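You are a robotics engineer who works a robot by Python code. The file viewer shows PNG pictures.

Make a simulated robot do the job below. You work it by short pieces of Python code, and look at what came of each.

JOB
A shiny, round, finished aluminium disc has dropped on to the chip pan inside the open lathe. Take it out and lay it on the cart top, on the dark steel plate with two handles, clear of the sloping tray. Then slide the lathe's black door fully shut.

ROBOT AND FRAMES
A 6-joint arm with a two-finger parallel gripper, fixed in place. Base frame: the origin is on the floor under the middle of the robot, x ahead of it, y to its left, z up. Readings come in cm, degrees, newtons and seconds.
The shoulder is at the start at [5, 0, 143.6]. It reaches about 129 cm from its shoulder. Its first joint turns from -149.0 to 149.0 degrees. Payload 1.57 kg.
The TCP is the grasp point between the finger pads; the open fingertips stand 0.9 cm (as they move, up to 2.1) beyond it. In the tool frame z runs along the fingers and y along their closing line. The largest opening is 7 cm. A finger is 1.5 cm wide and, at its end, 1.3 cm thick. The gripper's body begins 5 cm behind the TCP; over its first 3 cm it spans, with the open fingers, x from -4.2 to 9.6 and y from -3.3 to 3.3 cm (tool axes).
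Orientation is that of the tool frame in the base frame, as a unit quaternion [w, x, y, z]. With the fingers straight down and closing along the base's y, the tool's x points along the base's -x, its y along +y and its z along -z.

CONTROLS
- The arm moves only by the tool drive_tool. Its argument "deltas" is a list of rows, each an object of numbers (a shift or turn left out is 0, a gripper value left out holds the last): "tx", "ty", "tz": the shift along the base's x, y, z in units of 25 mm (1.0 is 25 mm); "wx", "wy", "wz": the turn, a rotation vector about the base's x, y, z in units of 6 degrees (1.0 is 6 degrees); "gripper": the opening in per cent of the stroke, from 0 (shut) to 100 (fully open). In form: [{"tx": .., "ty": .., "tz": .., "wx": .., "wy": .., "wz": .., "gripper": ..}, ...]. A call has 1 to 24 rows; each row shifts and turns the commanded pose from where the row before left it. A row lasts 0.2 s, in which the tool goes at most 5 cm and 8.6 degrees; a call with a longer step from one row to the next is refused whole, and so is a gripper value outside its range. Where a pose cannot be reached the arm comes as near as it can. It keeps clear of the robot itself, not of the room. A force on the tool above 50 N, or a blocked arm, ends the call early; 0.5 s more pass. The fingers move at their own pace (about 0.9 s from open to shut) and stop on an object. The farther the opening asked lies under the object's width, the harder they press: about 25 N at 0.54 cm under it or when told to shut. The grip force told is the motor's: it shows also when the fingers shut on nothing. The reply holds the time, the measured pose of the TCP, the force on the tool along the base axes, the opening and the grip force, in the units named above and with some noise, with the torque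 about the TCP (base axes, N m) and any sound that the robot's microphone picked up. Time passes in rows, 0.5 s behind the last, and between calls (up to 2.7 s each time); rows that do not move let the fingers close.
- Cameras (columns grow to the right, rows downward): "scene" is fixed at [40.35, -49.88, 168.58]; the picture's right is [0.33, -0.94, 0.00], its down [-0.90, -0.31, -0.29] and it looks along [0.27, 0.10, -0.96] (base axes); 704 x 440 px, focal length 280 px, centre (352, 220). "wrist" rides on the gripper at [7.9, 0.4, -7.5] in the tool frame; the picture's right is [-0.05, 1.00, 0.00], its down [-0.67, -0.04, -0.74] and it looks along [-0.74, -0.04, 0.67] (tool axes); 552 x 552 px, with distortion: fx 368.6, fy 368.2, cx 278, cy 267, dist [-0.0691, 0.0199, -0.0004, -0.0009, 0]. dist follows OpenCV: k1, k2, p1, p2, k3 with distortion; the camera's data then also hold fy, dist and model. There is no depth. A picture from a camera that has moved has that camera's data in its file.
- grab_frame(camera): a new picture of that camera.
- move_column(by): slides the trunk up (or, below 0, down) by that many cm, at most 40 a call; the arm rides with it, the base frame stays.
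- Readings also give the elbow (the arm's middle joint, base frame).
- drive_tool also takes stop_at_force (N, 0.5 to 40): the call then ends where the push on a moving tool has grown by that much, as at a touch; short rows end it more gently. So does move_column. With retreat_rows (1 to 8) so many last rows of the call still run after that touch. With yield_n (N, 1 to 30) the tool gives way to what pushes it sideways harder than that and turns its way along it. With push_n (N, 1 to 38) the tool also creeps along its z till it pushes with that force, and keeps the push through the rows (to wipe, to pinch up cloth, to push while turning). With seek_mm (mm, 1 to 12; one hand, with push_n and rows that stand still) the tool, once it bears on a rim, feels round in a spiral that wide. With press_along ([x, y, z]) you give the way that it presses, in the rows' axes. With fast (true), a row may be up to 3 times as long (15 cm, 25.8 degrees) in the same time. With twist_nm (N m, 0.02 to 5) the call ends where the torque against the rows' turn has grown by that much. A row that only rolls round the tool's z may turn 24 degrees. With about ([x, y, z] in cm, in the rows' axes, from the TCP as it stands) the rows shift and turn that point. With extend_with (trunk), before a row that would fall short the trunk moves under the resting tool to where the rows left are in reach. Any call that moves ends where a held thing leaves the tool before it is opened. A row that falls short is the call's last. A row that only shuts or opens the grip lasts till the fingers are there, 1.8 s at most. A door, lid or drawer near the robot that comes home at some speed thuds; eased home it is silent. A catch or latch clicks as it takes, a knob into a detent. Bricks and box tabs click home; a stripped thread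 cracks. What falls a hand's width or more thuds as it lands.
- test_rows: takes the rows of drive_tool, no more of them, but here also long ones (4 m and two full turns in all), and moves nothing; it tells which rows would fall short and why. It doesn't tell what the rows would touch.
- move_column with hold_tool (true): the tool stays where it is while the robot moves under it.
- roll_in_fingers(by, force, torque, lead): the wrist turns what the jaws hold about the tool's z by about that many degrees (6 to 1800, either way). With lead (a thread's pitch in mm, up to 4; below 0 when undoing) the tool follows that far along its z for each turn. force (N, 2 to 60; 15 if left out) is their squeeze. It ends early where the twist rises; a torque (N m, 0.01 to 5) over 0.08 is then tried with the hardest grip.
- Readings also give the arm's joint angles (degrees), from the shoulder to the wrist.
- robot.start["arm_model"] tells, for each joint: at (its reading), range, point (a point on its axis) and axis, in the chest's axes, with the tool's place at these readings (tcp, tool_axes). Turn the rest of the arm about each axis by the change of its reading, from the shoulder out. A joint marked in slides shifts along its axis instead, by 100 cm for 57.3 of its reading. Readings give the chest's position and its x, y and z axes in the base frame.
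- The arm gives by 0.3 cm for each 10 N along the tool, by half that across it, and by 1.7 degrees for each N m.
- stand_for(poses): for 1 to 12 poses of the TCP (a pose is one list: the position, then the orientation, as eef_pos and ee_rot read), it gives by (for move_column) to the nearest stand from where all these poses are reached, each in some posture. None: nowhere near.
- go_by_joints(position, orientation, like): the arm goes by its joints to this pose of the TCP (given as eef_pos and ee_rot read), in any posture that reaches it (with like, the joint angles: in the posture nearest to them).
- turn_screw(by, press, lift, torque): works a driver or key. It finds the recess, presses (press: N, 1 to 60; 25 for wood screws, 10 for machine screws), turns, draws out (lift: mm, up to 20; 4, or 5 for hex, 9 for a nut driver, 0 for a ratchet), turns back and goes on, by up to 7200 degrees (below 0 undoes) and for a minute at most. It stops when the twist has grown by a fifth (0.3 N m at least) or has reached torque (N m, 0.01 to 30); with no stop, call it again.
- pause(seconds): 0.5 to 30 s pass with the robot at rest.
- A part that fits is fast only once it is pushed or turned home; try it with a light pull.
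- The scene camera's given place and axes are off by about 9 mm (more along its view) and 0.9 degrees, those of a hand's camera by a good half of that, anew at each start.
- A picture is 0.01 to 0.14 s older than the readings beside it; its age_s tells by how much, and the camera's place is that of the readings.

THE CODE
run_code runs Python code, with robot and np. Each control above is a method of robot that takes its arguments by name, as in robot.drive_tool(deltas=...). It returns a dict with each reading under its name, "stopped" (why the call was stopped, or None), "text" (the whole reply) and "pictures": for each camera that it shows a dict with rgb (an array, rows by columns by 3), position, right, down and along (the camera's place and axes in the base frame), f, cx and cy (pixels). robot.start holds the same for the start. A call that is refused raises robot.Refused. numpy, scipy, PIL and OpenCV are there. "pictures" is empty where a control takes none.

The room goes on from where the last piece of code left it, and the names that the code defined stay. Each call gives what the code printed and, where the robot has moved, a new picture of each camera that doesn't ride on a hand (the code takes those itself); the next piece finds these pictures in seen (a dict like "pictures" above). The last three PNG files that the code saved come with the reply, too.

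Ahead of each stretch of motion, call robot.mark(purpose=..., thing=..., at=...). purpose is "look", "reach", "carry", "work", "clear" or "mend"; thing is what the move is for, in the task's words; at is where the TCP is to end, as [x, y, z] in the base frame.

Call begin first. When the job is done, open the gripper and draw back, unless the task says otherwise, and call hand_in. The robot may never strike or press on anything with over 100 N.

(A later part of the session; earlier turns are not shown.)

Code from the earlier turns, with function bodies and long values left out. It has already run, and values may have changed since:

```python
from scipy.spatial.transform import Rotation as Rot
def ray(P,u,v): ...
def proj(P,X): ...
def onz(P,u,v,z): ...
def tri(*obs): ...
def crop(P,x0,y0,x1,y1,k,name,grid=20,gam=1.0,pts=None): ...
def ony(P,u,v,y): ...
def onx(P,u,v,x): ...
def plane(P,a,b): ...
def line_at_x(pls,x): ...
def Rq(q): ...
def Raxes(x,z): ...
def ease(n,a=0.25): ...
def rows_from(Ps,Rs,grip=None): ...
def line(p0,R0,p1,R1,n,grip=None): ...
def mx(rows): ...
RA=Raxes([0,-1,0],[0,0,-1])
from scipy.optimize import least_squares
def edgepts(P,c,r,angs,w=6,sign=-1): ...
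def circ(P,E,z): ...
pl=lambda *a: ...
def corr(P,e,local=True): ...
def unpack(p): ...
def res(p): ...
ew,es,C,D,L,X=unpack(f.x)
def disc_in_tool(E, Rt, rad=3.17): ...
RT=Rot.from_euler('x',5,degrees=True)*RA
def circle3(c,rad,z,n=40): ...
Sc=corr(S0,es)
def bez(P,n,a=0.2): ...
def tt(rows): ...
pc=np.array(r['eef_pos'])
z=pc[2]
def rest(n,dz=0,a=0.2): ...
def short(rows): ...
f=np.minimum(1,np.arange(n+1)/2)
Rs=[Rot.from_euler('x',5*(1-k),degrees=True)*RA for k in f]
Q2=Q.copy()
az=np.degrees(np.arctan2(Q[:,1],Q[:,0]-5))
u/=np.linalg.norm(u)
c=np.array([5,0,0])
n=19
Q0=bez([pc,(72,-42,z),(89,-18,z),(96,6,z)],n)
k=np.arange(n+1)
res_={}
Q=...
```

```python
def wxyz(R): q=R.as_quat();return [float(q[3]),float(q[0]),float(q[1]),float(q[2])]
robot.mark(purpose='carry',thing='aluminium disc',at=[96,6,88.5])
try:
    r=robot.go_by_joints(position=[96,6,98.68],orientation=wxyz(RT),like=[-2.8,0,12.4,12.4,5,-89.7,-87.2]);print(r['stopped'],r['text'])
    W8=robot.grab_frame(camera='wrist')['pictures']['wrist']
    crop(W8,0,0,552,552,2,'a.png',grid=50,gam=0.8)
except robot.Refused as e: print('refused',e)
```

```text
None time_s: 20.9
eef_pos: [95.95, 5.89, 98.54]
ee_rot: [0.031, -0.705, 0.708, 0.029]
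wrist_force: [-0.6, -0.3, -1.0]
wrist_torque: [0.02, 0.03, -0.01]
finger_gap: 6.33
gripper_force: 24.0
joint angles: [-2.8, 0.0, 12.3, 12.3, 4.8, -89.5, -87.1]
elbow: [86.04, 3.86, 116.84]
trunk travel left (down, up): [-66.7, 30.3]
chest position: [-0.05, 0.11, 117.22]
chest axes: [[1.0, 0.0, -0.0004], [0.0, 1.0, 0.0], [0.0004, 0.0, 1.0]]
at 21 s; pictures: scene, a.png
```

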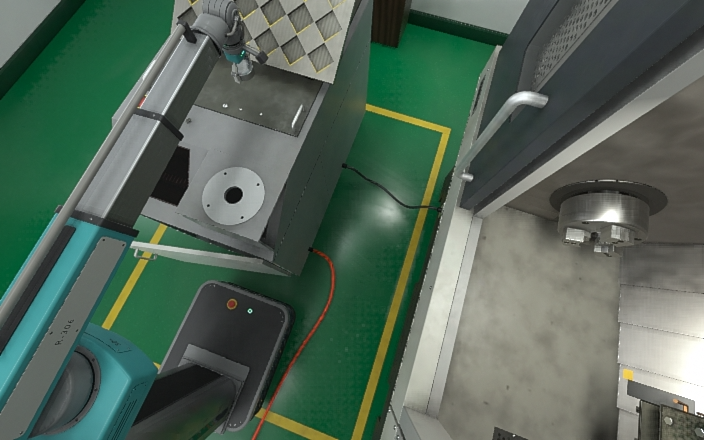

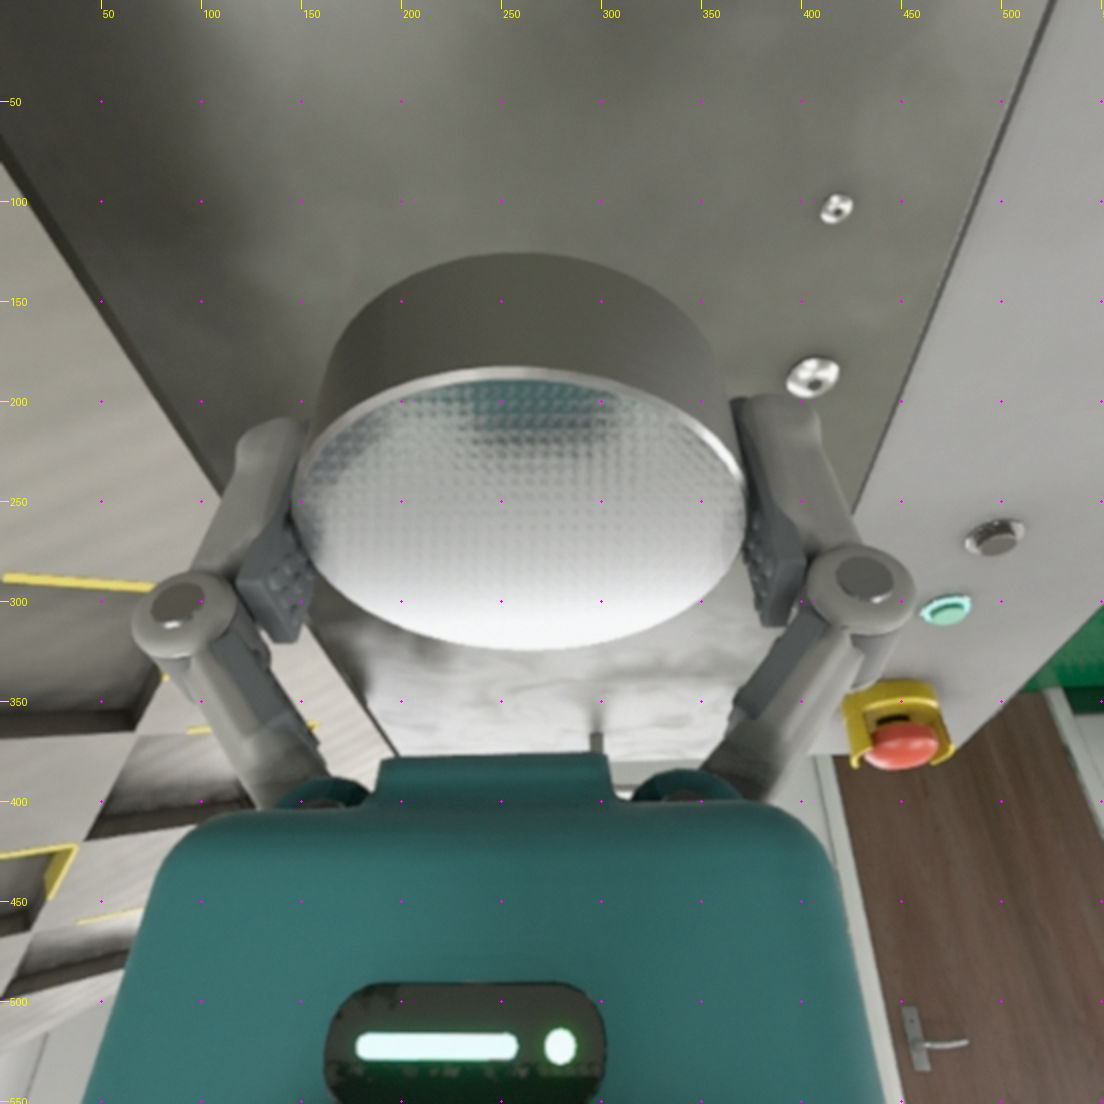

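```python
W8c=corr(W8,ew)
print('screw2',tri((Sc,240,108.6),(W8c,417.5,103.5)),'screw1',tri((Sc,224.7,105),(W8c,406,187.5)))
print('btn',tri((Sc,188,120.2),(W8c,496.5,268.5)),tri((Sc,173,115.3),(W8c,472.5,304)))
def line_at_y(pls,y):
    A=np.array([n[[0,2]] for n,c in pls]);b=np.array([c-n[1]*y for n,c in pls]);return np.linalg.lstsq(A,b,rcond=None)[0]
print('plate edge',line_at_y([plane(Sc,(297,136.5),(144.7,88.5)),plane(W8c,(524,0),(425,255))],6))
print('tray edge',line_at_y([plane(Sc,(332.5,83.3),(170,35)),plane(W8c,(0,80),(196,376))],6))
crop(seen['scene'],170,0,340,150,7,'a.png')
```

```text
screw2 (array([88.35,  7.88, 87.56]), [0.08, 0.08]) screw1 (array([87.85, 13.46, 87.72]), [0.09, 0.09])
btn (array([78.22, 22.73, 87.57]), [0.18, 0.18]) (array([78.21, 28.48, 87.6 ]), [0.12, 0.12])
plate edge [84.72 87.48]
tray edge [111.29  85.18]
at 21 s; pictures: a.png
```

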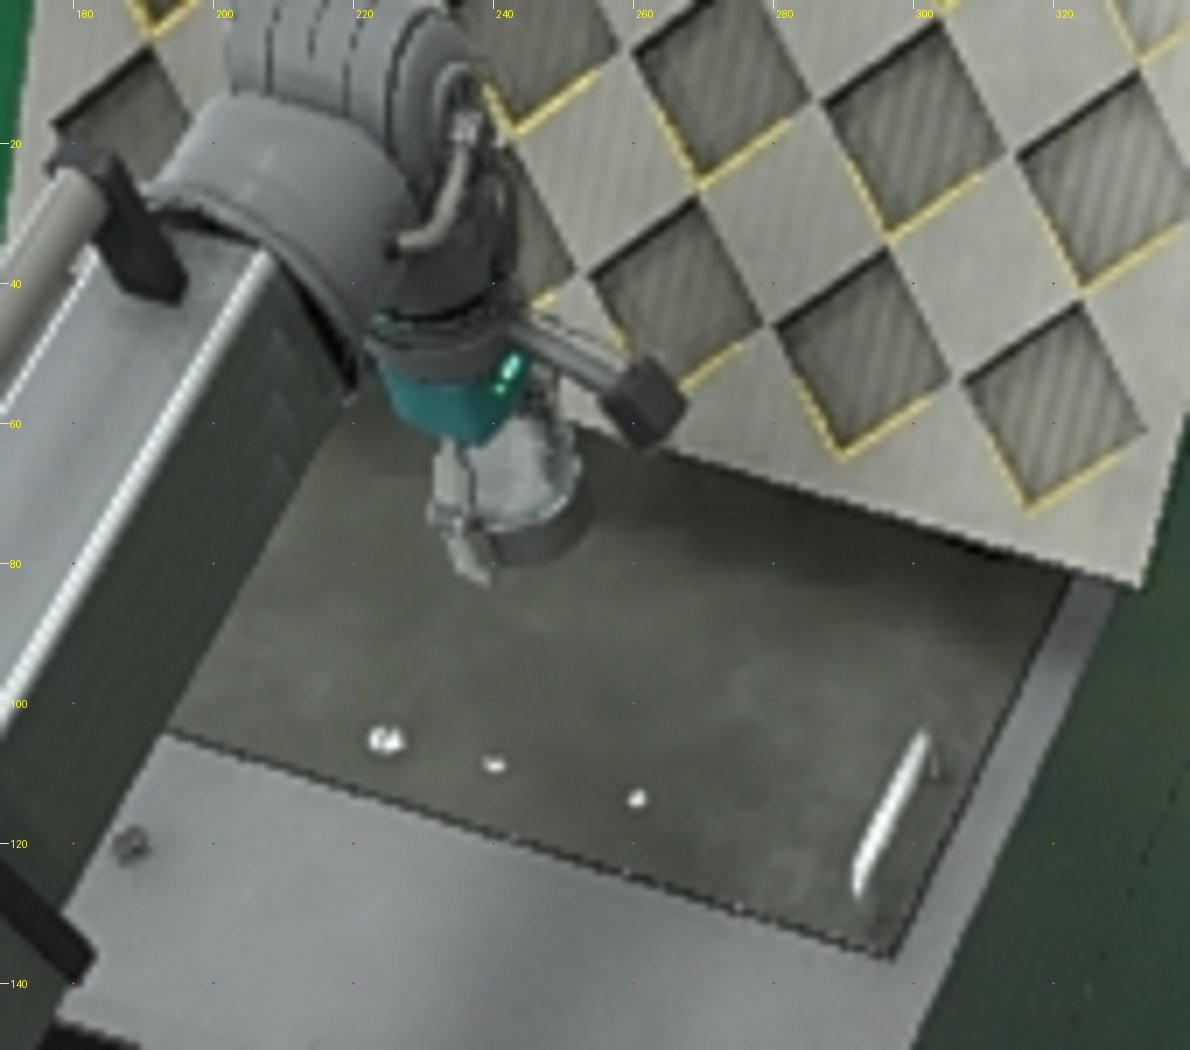

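```python
robot.mark(purpose='carry',thing='aluminium disc',at=[96,6,89.4])
r=robot.move_column(by=-8);print(r['stopped'],r['eef_pos'],r['wrist_force'])
if r['wrist_force'][2]<2:
    r=robot.move_column(by=-2.2,stop_at_force=4);print(r['stopped'],r['text'])
W9=robot.grab_frame(camera='wrist')['pictures']['wrist']
crop(W9,0,0,552,552,2,'a.png',grid=50,gam=0.8)
```

```text
None [96.07, 5.97, 90.52] [0.7, -0.1, -2.5]
the force on the tool changed by as much as was asked; the commanded pose is now the measured one time_s: 23.8
eef_pos: [96.02, 6.01, 89.66]
ee_rot: [0.031, -0.705, 0.708, 0.029]
wrist_force: [0.4, -0.2, -1.8]
wrist_torque: [0.03, -0.01, -0.01]
finger_gap: 6.33
gripper_force: 24.2
joint angles: [-2.8, 0.0, 12.3, 12.3, 4.9, -89.6, -87.1]
elbow: [86.05, 3.73, 108.07]
trunk travel left (down, up): [-57.6, 39.4]
chest position: [-0.01, -0.06, 108.16]
chest axes: [[1.0, 0.0, -0.0001], [0.0, 1.0, -0.0001], [0.0001, 0.0001, 1.0]]
stopped: the force on the tool changed by as much as was asked; the commanded pose is now the measured one
at 24 s; pictures: scene, a.png
```

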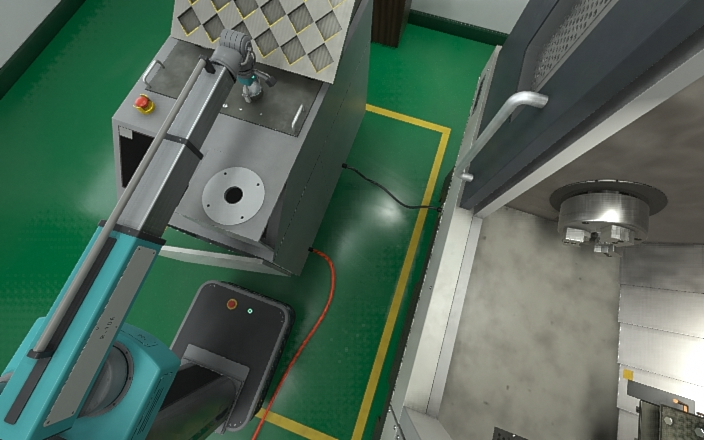

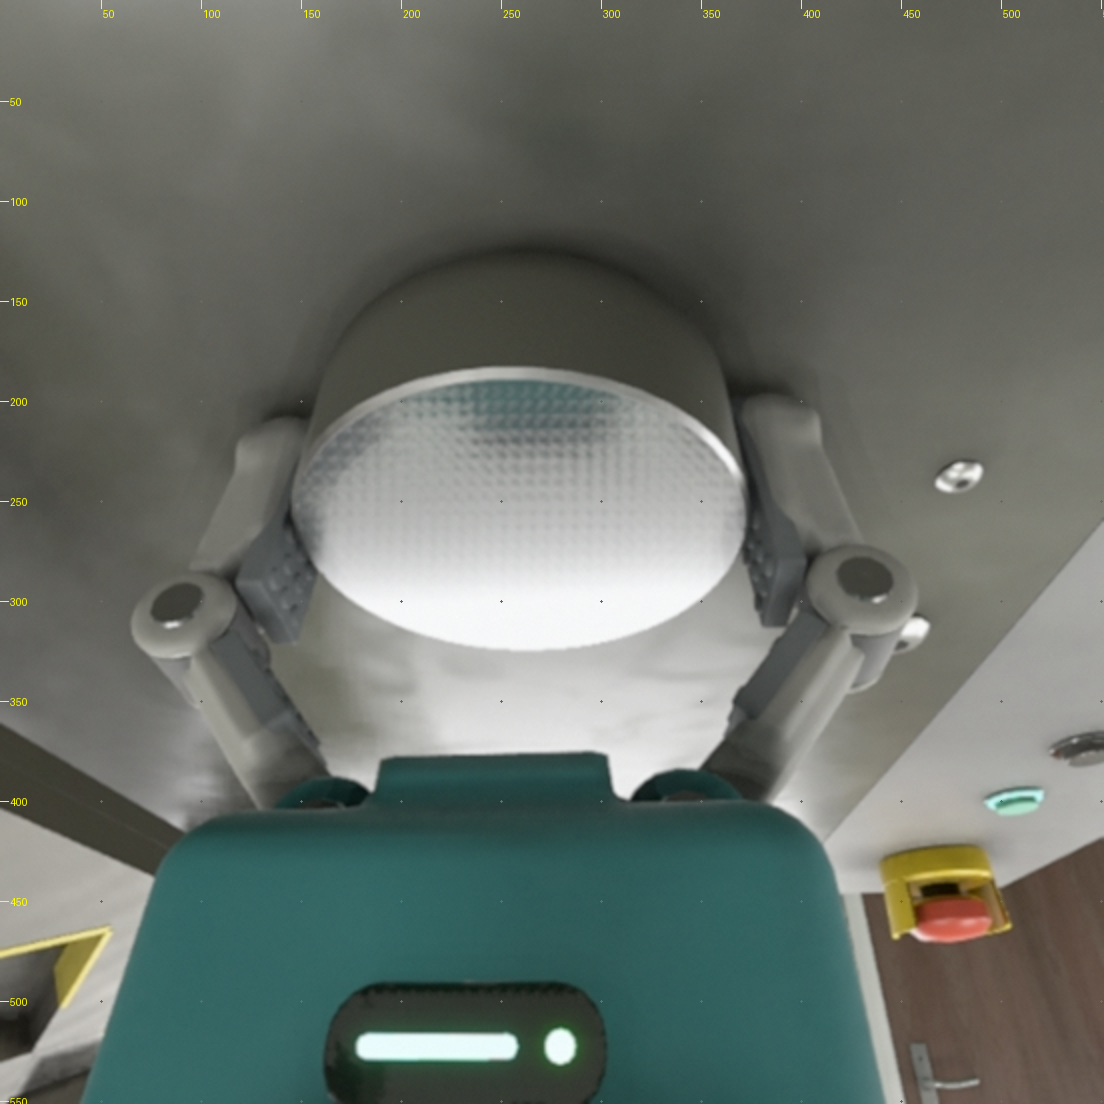

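```python
W9c=corr(W9,ew)
Xs=tri((W9c,479,237.5),(W8c,417.5,103.5));print(Xs)
# lower rim of the held disc, radius 3.22
Bh=np.array([(260,125.5),(230,129),(290,128.5),(200,141),(320,139.5),(178,160),(343,158)])
Eh=np.array([(148,250),(371,250),(260,189),(264,324),(180,210),(340,209),(200,310),(330,308)])
Qc=W9c
g=least_squares(lambda p:np.r_[np.linalg.norm(np.array([onz(Qc,u,v,p[2]) for u,v in Eh])[:,:2]-p[:2],axis=1)-3.13,np.linalg.norm(np.array([onz(Qc,u,v,p[3]) for u,v in Bh])[:,:2]-p[:2],axis=1)-3.2],[96,6,90,87.6]);print(g.x)
gap=g.x[3]-Xs[0][2];print('gap',gap)
if gap<0.3:
    robot.mark(purpose='clear',thing='aluminium disc',at=[96,6,89.6])
    r=robot.drive_tool(deltas=[{'gripper':100}]);print(r['stopped'],r['text'])
    W10=robot.grab_frame(camera='wrist')['pictures']['wrist']
    crop(W10,0,0,552,552,2,'a.png',grid=50,gam=0.8)
```

```text
(array([88.51,  7.55, 88.23]), [0.07, 0.07])
[95.89  6.2  90.3  87.9 ]
gap -0.3330707550356067
None time_s: 24.3
eef_pos: [96.05, 6.01, 89.62]
ee_rot: [0.031, -0.705, 0.708, 0.029]
wrist_force: [-0.5, -0.6, -1.1]
mean force: [-0.15, 0.16, -1.04]
wrist_torque: [0.01, 0.0, 0.0]
finger_gap: 7.0
gripper_force: 0.1
joint angles: [-2.8, 0.0, 12.3, 12.3, 4.9, -89.5, -87.1]
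elbow: [86.28, 4.01, 108.02]
joints allow a turn about the tool's z of: [260.0, -80.0]
trunk travel left (down, up): [-57.6, 39.4]
chest position: [-0.0, -0.07, 108.12]
chest axes: [[1.0, 0.0, -0.0002], [0.0, 1.0, 0.0], [0.0002, 0.0, 1.0]]
at 24 s; pictures: scene, a.png
```

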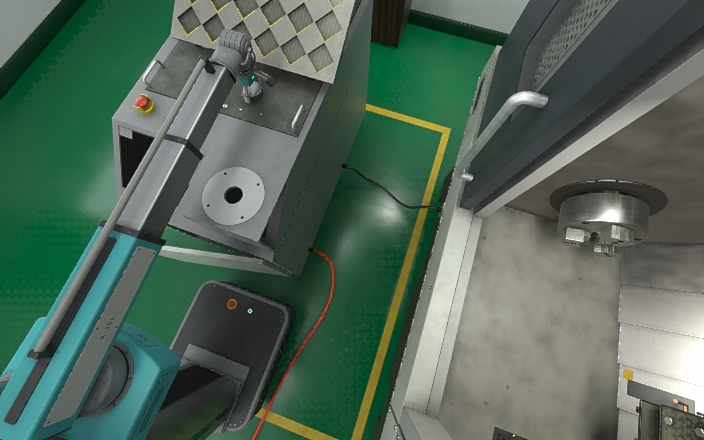

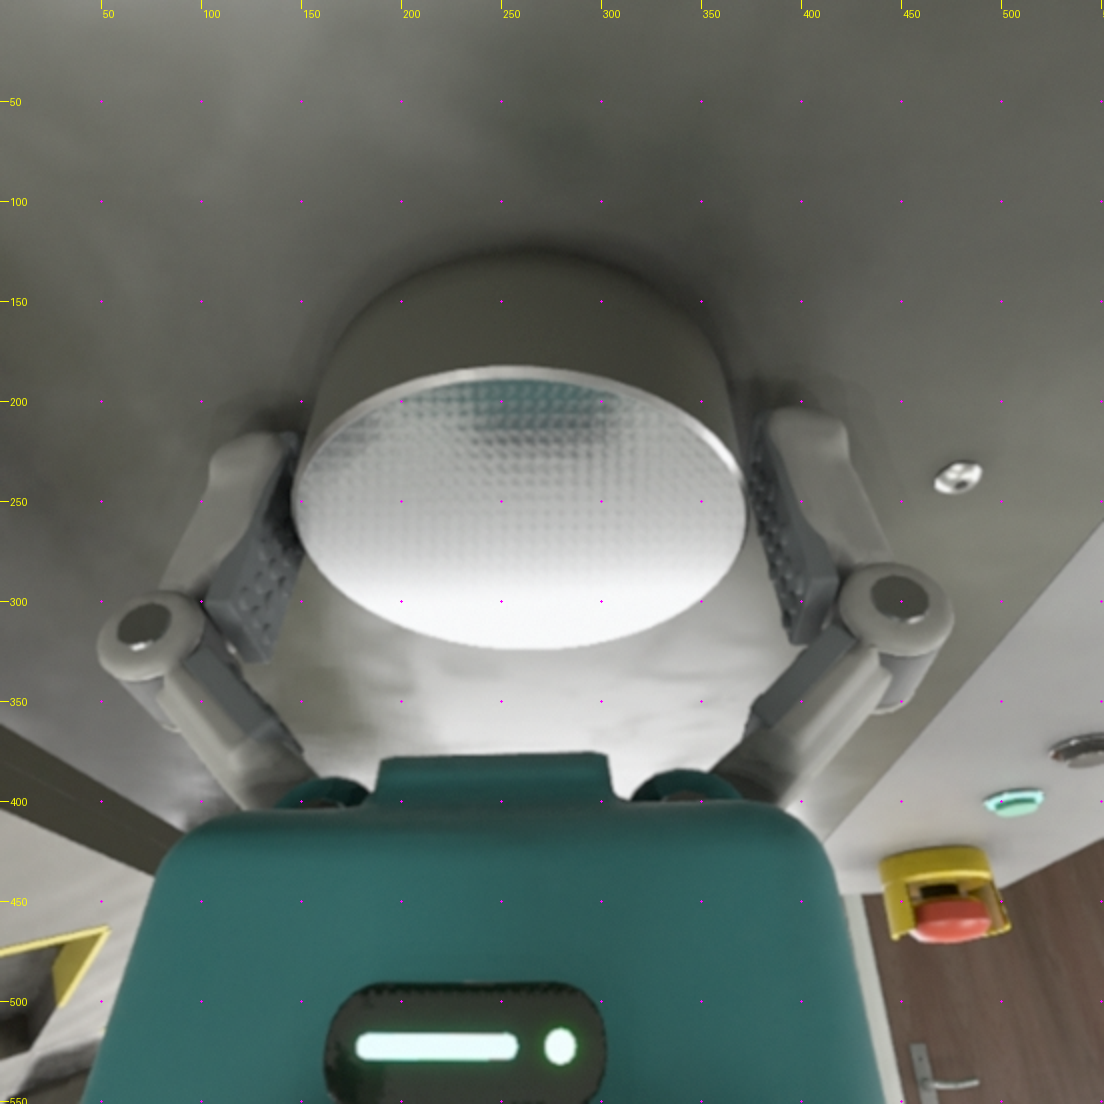

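```python
print('bar',[onx(Sc,u,v,83.4) for u,v in [(500,115),(480,141),(464,162)]],[onx(C['W0'],u,v,83.4) for u,v in [(216.5,345),(214,372)]])
robot.mark(purpose='clear',thing='aluminium disc',at=[96,6,97.1])
r=robot.move_column(by=7.5);print(r['stopped'],r['eef_pos'],r['wrist_force'],r['chest position'])
W11=robot.grab_frame(camera='wrist')['pictures']['wrist']
crop(W11,0,0,552,552,1,'b.png',grid=0,gam=0.8)
za=143.5-(93.1+r['trunk travel left (down, up)'][0])
print(za)
RH=Raxes([0,0,1],[0,-1,0])
robot.mark(purpose='reach',thing="lathe's black door",at=[83.4,-66,za])
try:
    r=robot.go_by_joints(position=[83.4,-59,za],orientation=wxyz(RH),like=[27.3,0,11.5,11.5,-90,-62.7,-90]);print(r['stopped'],r['text'])
    W12=robot.grab_frame(camera='wrist')['pictures']['wrist']
    crop(W12,0,0,552,552,2,'a.png',grid=50,gam=0.8)
except robot.Refused as e: print('refused',e)
```

```text
bar [array([ 83.4 , -66.23, 122.72]), array([ 83.4 , -66.31, 113.56]), array([ 83.4 , -66.42, 103.74])] [array([ 83.4 , -66.43, 101.  ]), array([ 83.4 , -66.3 , 105.95])]
None [96.07, 6.07, 96.89] [0.0, -0.1, 0.6] [0.06, 0.06, 115.51]
115.5
None time_s: 29.2
eef_pos: [83.44, -59.06, 115.51]
ee_rot: [0.5, 0.5, -0.5, 0.501]
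wrist_force: [-1.0, 0.5, 0.8]
wrist_torque: [-0.03, 0.01, 0.0]
finger_gap: 7.0
gripper_force: 0.2
joint angles: [27.3, 0.0, 11.5, 11.5, -89.9, -62.6, -90.1]
elbow: [74.4, -35.76, 115.6]
trunk travel left (down, up): [-65.1, 31.9]
chest position: [0.05, 0.06, 115.54]
chest axes: [[1.0, 0.0, -0.0002], [0.0, 1.0, 0.0], [0.0002, 0.0, 1.0]]
at 29 s; pictures: scene, b.png, a.png
```

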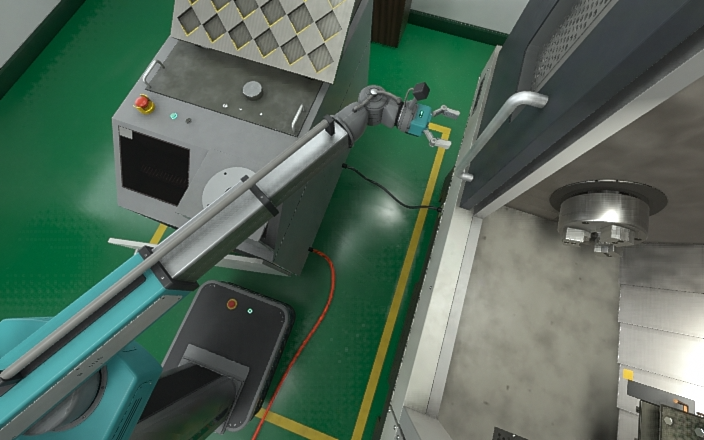

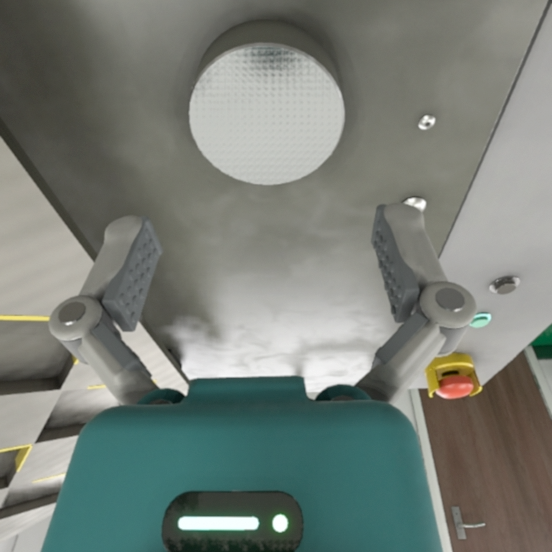

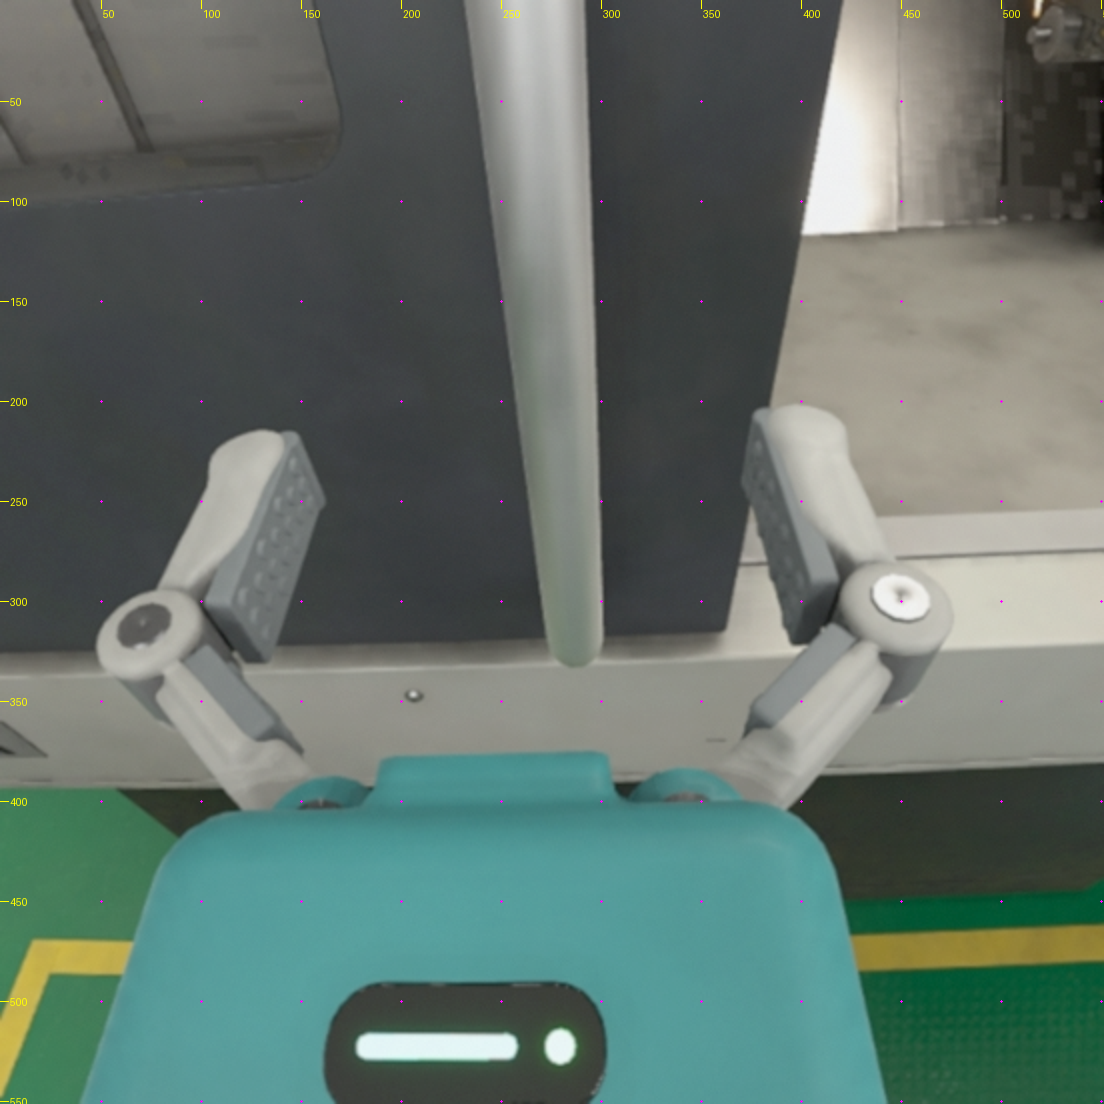

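```python
Wc=corr(W12,ew)
def line_at_z(pls,z):
    A=np.array([n[:2] for n,c in pls]);b=np.array([c-n[2]*z for n,c in pls]);return np.linalg.lstsq(A,b,rcond=None)[0]
print('bar',line_at_z([plane(Wc,(262,5),(286,300)),plane(Sc,(500,115),(464,162))],115.5))
l=ony(Wc,232.5,5,-66.3);rr_=ony(Wc,291.5,5,-66.3);print(l,rr_)
print('door corner',tri((Wc,362.5,314),(Sc,459.3,206.3),(C['W0'],187.5,281)))
print('jamb',[onz(Sc,u,v,92.3) for u,v in[(403.5,406),(425.5,412.5),(437,417.5)]])
print('sill',[onz(Sc,u,v,92.1) for u,v in[(454.5,207),(425,319),(403.5,406)]])
pc=np.array(r['eef_pos'])
ap=line(pc,RH,[83.2,-66.0,pc[2]],RH,5);print(short(ap))
sl=line([83.2,-66,pc[2]],RH,[30,-66,pc[2]],RH,18);print(short(ap+sl))
crop(seen['scene'],340,340,480,440,8,'b.png')
```

```text
bar [ 83.08 -66.19]
[ 84.14 -66.3  120.39] [ 82.1  -66.3  120.27]
door corner (array([ 75.85, -71.08,  93.24]), [0.5, 0.19, 0.34])
jamb [array([ 21.94, -70.16,  92.3 ]), array([ 22.39, -75.51,  92.3 ]), array([ 22.3 , -78.37,  92.3 ])]
sill [array([ 75.71, -69.91,  92.1 ]), array([ 42.8, -69.9,  92.1]), array([ 21.89, -70.21,  92.1 ])]
every row is in reach
would fall short: row 16 short by 1.2 cm and 0.0 degrees;
at 29 s; pictures: scene, b.png
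```

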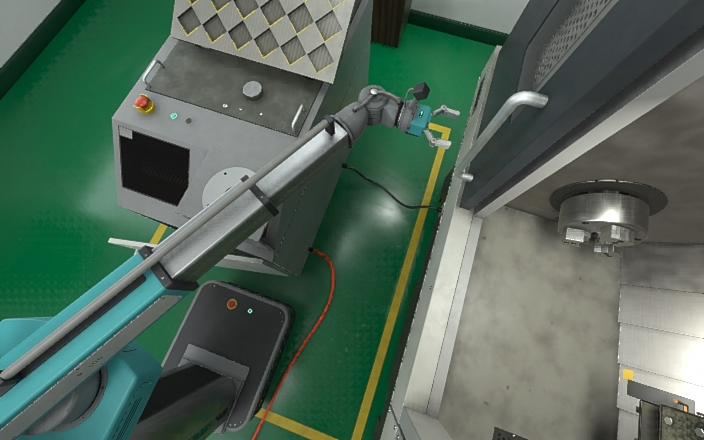

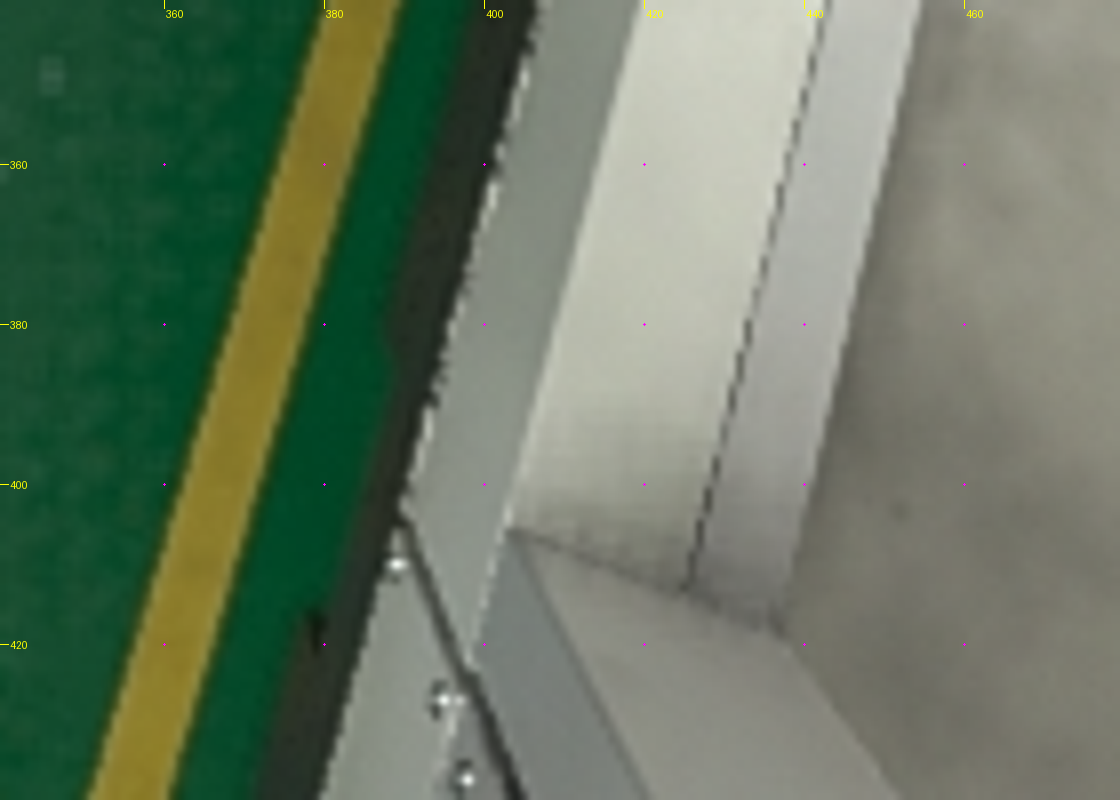

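```python
ap=line(pc,RH,[83.1,-65.9,pc[2]],RH,5,grip=[100,100,90,80,70,65])
print(short(ap))
robot.mark(purpose='reach',thing="lathe's black door",at=[83.1,-65.9,115.5])
r=robot.drive_tool(deltas=ap);print(r['stopped'],r['text'])
W13=robot.grab_frame(camera='wrist')['pictures']['wrist']
if np.linalg.norm(np.array(r['eef_pos'])-[83.1,-65.9,115.5])<0.5:
    r=robot.drive_tool(deltas=[{'gripper':0}]);print(r['stopped'],r['text'])
W14=robot.grab_frame(camera='wrist')['pictures']['wrist']
crop(W14,0,0,552,552,2,'a.png',grid=50,gam=0.8)
```

```text
every row is in reach
None time_s: 30.7
eef_pos: [83.07, -65.82, 115.61]
ee_rot: [0.5, 0.5, -0.5, 0.5]
wrist_force: [-0.7, 0.5, 0.7]
wrist_torque: [0.0, 0.01, 0.0]
finger_gap: 4.59
gripper_force: 0.0
joint angles: [31.2, 0.0, 12.4, 12.4, -89.9, -58.7, -90.1]
elbow: [74.35, -42.06, 115.73]
joints allow a turn about the tool's z of: [260.0, -80.0]
trunk travel left (down, up): [-65.1, 31.9]
chest position: [0.04, 0.07, 115.54]
chest axes: [[1.0, 0.0, -0.0001], [0.0, 1.0, -0.0001], [0.0001, 0.0001, 1.0]]
None time_s: 31.6
eef_pos: [83.22, -65.73, 115.54]
ee_rot: [0.5, 0.502, -0.499, 0.5]
wrist_force: [3.1, -0.4, 1.3]
mean force: [1.42, -0.39, 0.63]
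wrist_torque: [0.0, -0.02, 0.03]
finger_gap: 2.03
gripper_force: 24.7
joint angles: [31.2, 0.0, 12.4, 12.4, -90.0, -58.7, -90.1]
elbow: [74.8, -41.96, 115.63]
joints allow a turn about the tool's z of: [260.0, -80.0]
trunk travel left (down, up): [-65.1, 31.9]
chest position: [0.06, 0.06, 115.54]
chest axes: [[1.0, 0.0, -0.0003], [0.0, 1.0, 0.0], [0.0003, 0.0, 1.0]]
at 32 s; pictures: scene, a.png
```

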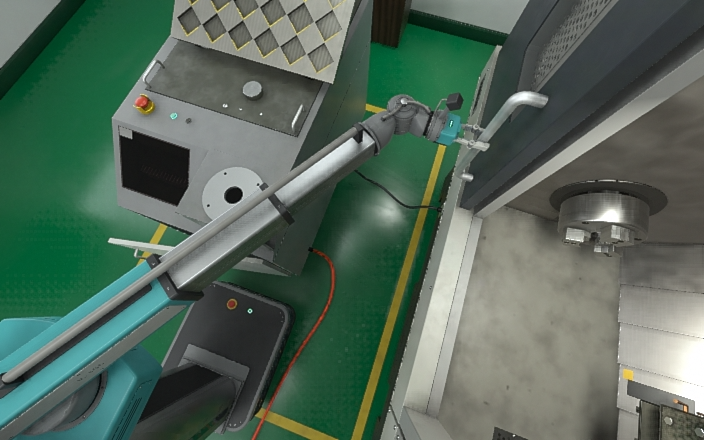

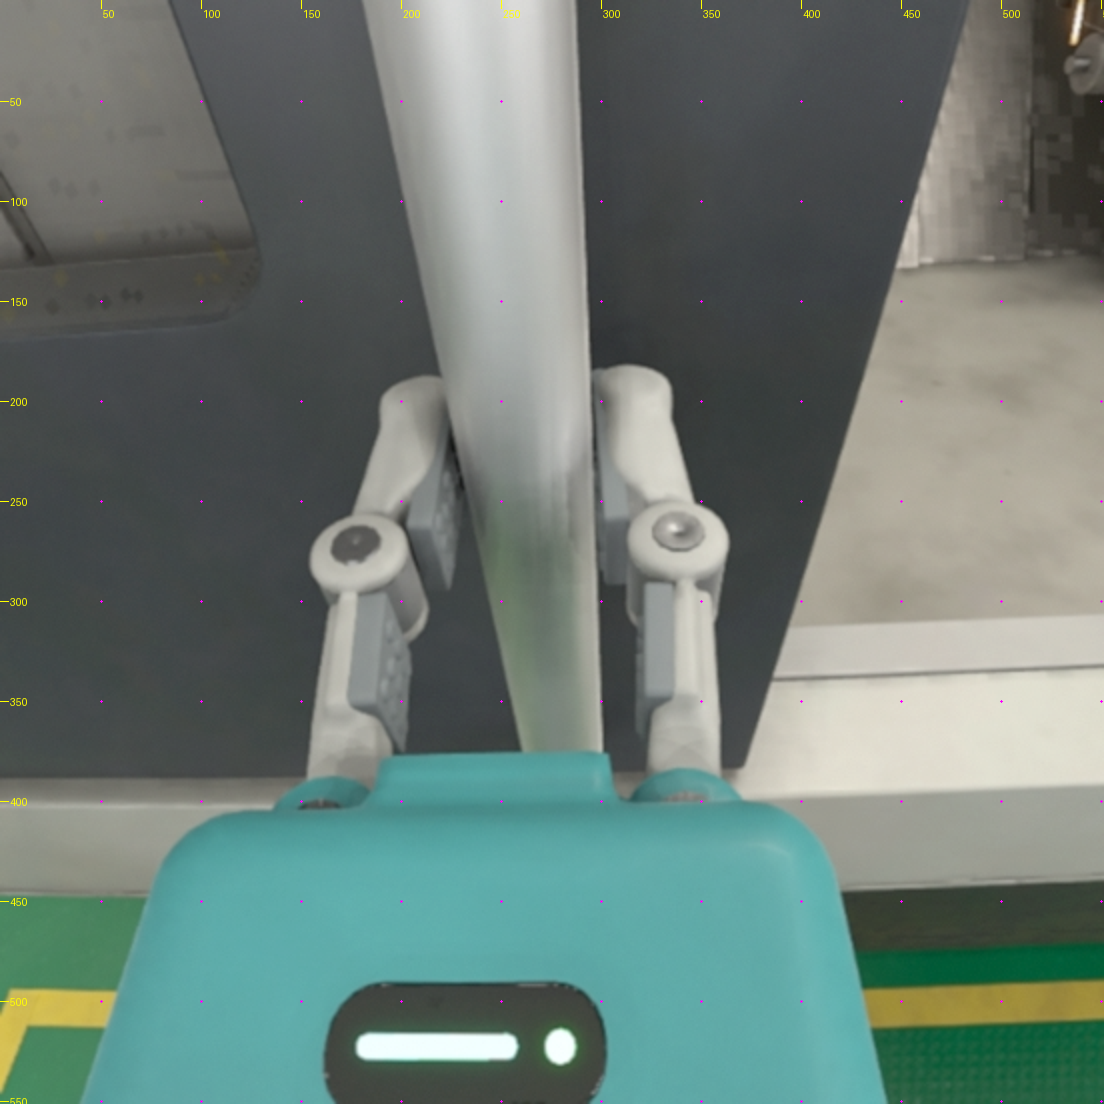

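```python
print([(dz,'ok' if 'every' in short([{'tz':dz/2.5}]) else 'no') for dz in(-0.4,-0.3,-0.2,0.2,0.3,0.4)])
e=ease(24,0.25);sl=[{'tx':float(-51.5*d/2.5)} for d in np.diff(e)]
print(short(sl),max(np.diff(e))*51.5)
robot.mark(purpose='work',thing="lathe's black door",at=[29.4,-65.9,115.5])
r=robot.drive_tool(deltas=sl,yield_n=12);print(r['stopped'],r['text'])
W15=robot.grab_frame(camera='wrist')['pictures']['wrist']
crop(W15,0,0,552,552,2,'a.png',grid=50,gam=0.8)
```

```text
[(-0.4, 'no'), (-0.3, 'ok'), (-0.2, 'ok'), (0.2, 'ok'), (0.3, 'ok'), (0.4, 'no')]
every row is in reach 2.61935916498556
None time_s: 36.8
eef_pos: [32.13, -65.82, 115.6]
ee_rot: [0.497, 0.504, -0.496, 0.503]
wrist_force: [13.1, -0.4, 4.1]
wrist_torque: [-0.07, -0.05, 0.29]
finger_gap: 2.03
gripper_force: 24.8
joint angles: [60.5, 0.0, 1.8, 1.8, -90.0, -28.6, -90.0]
elbow: [26.75, -38.65, 115.76]
joints allow a turn about the tool's z of: [260.0, -80.0]
trunk travel left (down, up): [-65.1, 31.9]
chest position: [0.28, 0.01, 115.63]
chest axes: [[1.0, 0.0, -0.0013], [0.0, 1.0, -0.0002], [0.0013, 0.0002, 1.0]]
at 37 s; pictures: scene, a.png
```

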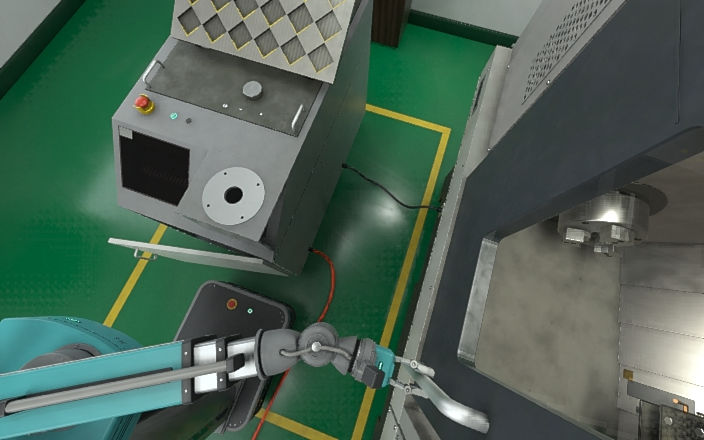

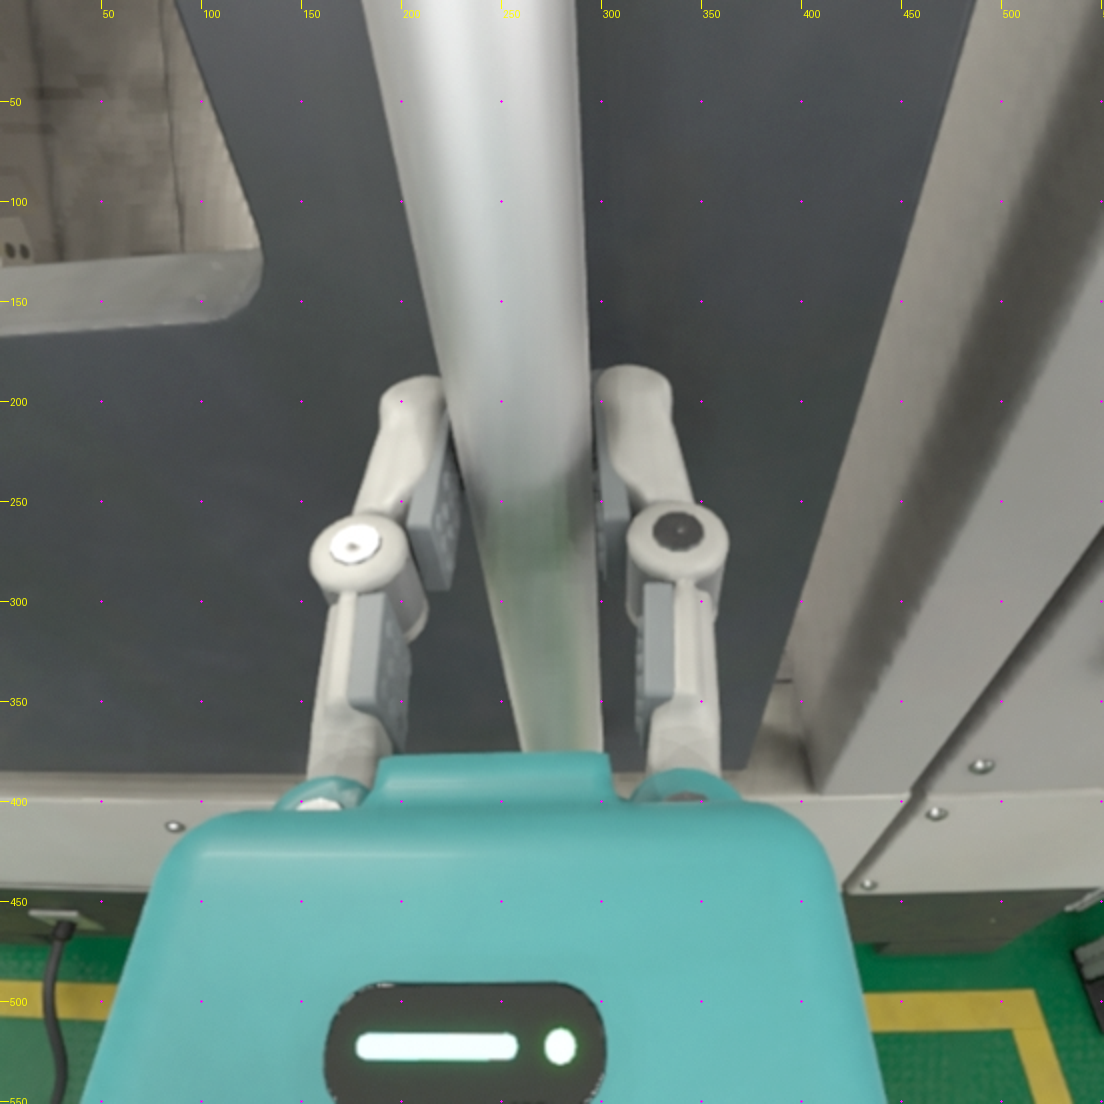

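```python
Wc=corr(W15,ew);print(onz(Wc,372,383,92.7),onz(Wc,409,395,92.2),onz(Wc,395,339,92.3))
robot.mark(purpose='work',thing="lathe's black door",at=[29.2,-65.9,115.5])
r=robot.drive_tool(deltas=[{'tx':-0.16}]*11,stop_at_force=16);print(r['stopped'],r['text'])
W16=robot.grab_frame(camera='wrist')['pictures']['wrist']
crop(W16,0,0,552,552,2,'a.png',grid=50,gam=0.8)
```

```text
[ 24.86 -71.6   92.7 ] [ 21.77 -70.65  92.2 ] [ 21.97 -76.12  92.3 ]
stopped in row 9: the force on the tool changed by as much as was asked; the commanded pose now lies on the row's line, as far along as the tool got time_s: 39.2
eef_pos: [29.77, -65.87, 115.52]
ee_rot: [0.496, 0.504, -0.495, 0.505]
wrist_force: [8.1, 1.2, 0.8]
wrist_torque: [0.08, -0.04, 0.01]
finger_gap: 2.03
gripper_force: 24.7
joint angles: [62.8, 0.0, 1.5, 1.5, -90.1, -26.3, -89.8]
elbow: [24.89, -38.17, 115.62]
joints allow a turn about the tool's z of: [260.0, -80.0]
trunk travel left (down, up): [-65.1, 31.9]
chest position: [0.23, -0.03, 115.61]
chest axes: [[1.0, 0.0, -0.0008], [0.0, 1.0, 0.0002], [0.0008, -0.0002, 1.0]]
heard: thud
stopped in row 9: the force on the tool changed by as much as was asked; the commanded pose now lies on the row's line, as far along as the tool got
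at 39 s; pictures: scene, a.png
```

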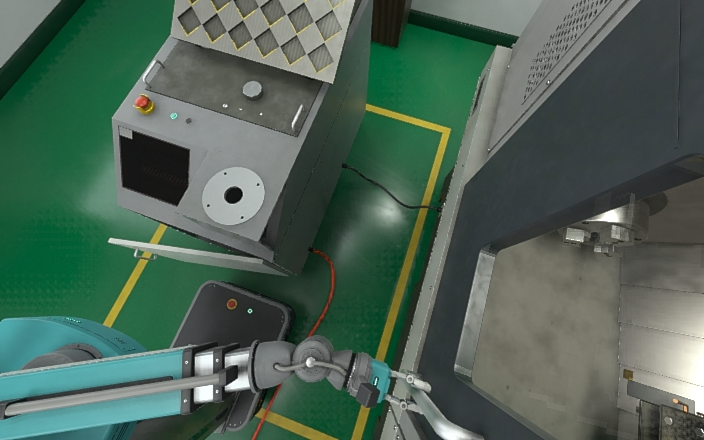

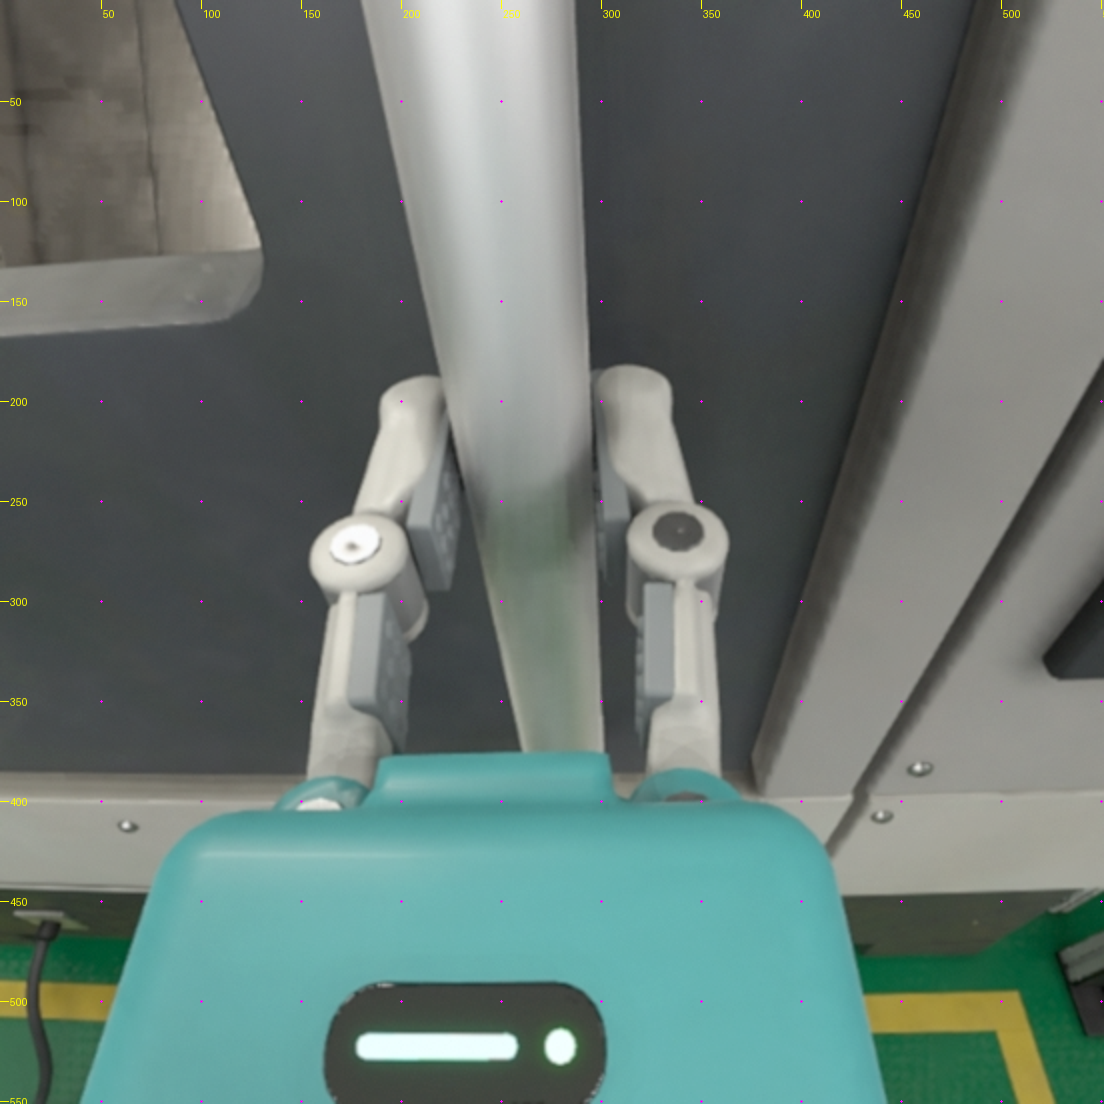

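```python
Wc=corr(W16,ew)
print(onz(Wc,375,384,92.7),onz(Wc,383,396,92.2))
print('screw shift',ony(corr(W15,ew),490,382,-70),ony(Wc,459,384,-70))
crop(W16,330,280,470,430,7,'a.png',grid=10,gam=0.6)
crop(W15,330,280,470,430,7,'b.png',grid=10,gam=0.6)
```

```text
[ 22.21 -71.77  92.7 ] [ 21.58 -70.89  92.2 ]
screw shift [ 16.41 -70.    95.85] [ 16.59 -70.    96.31]
at 39 s; pictures: a.png, b.png
```

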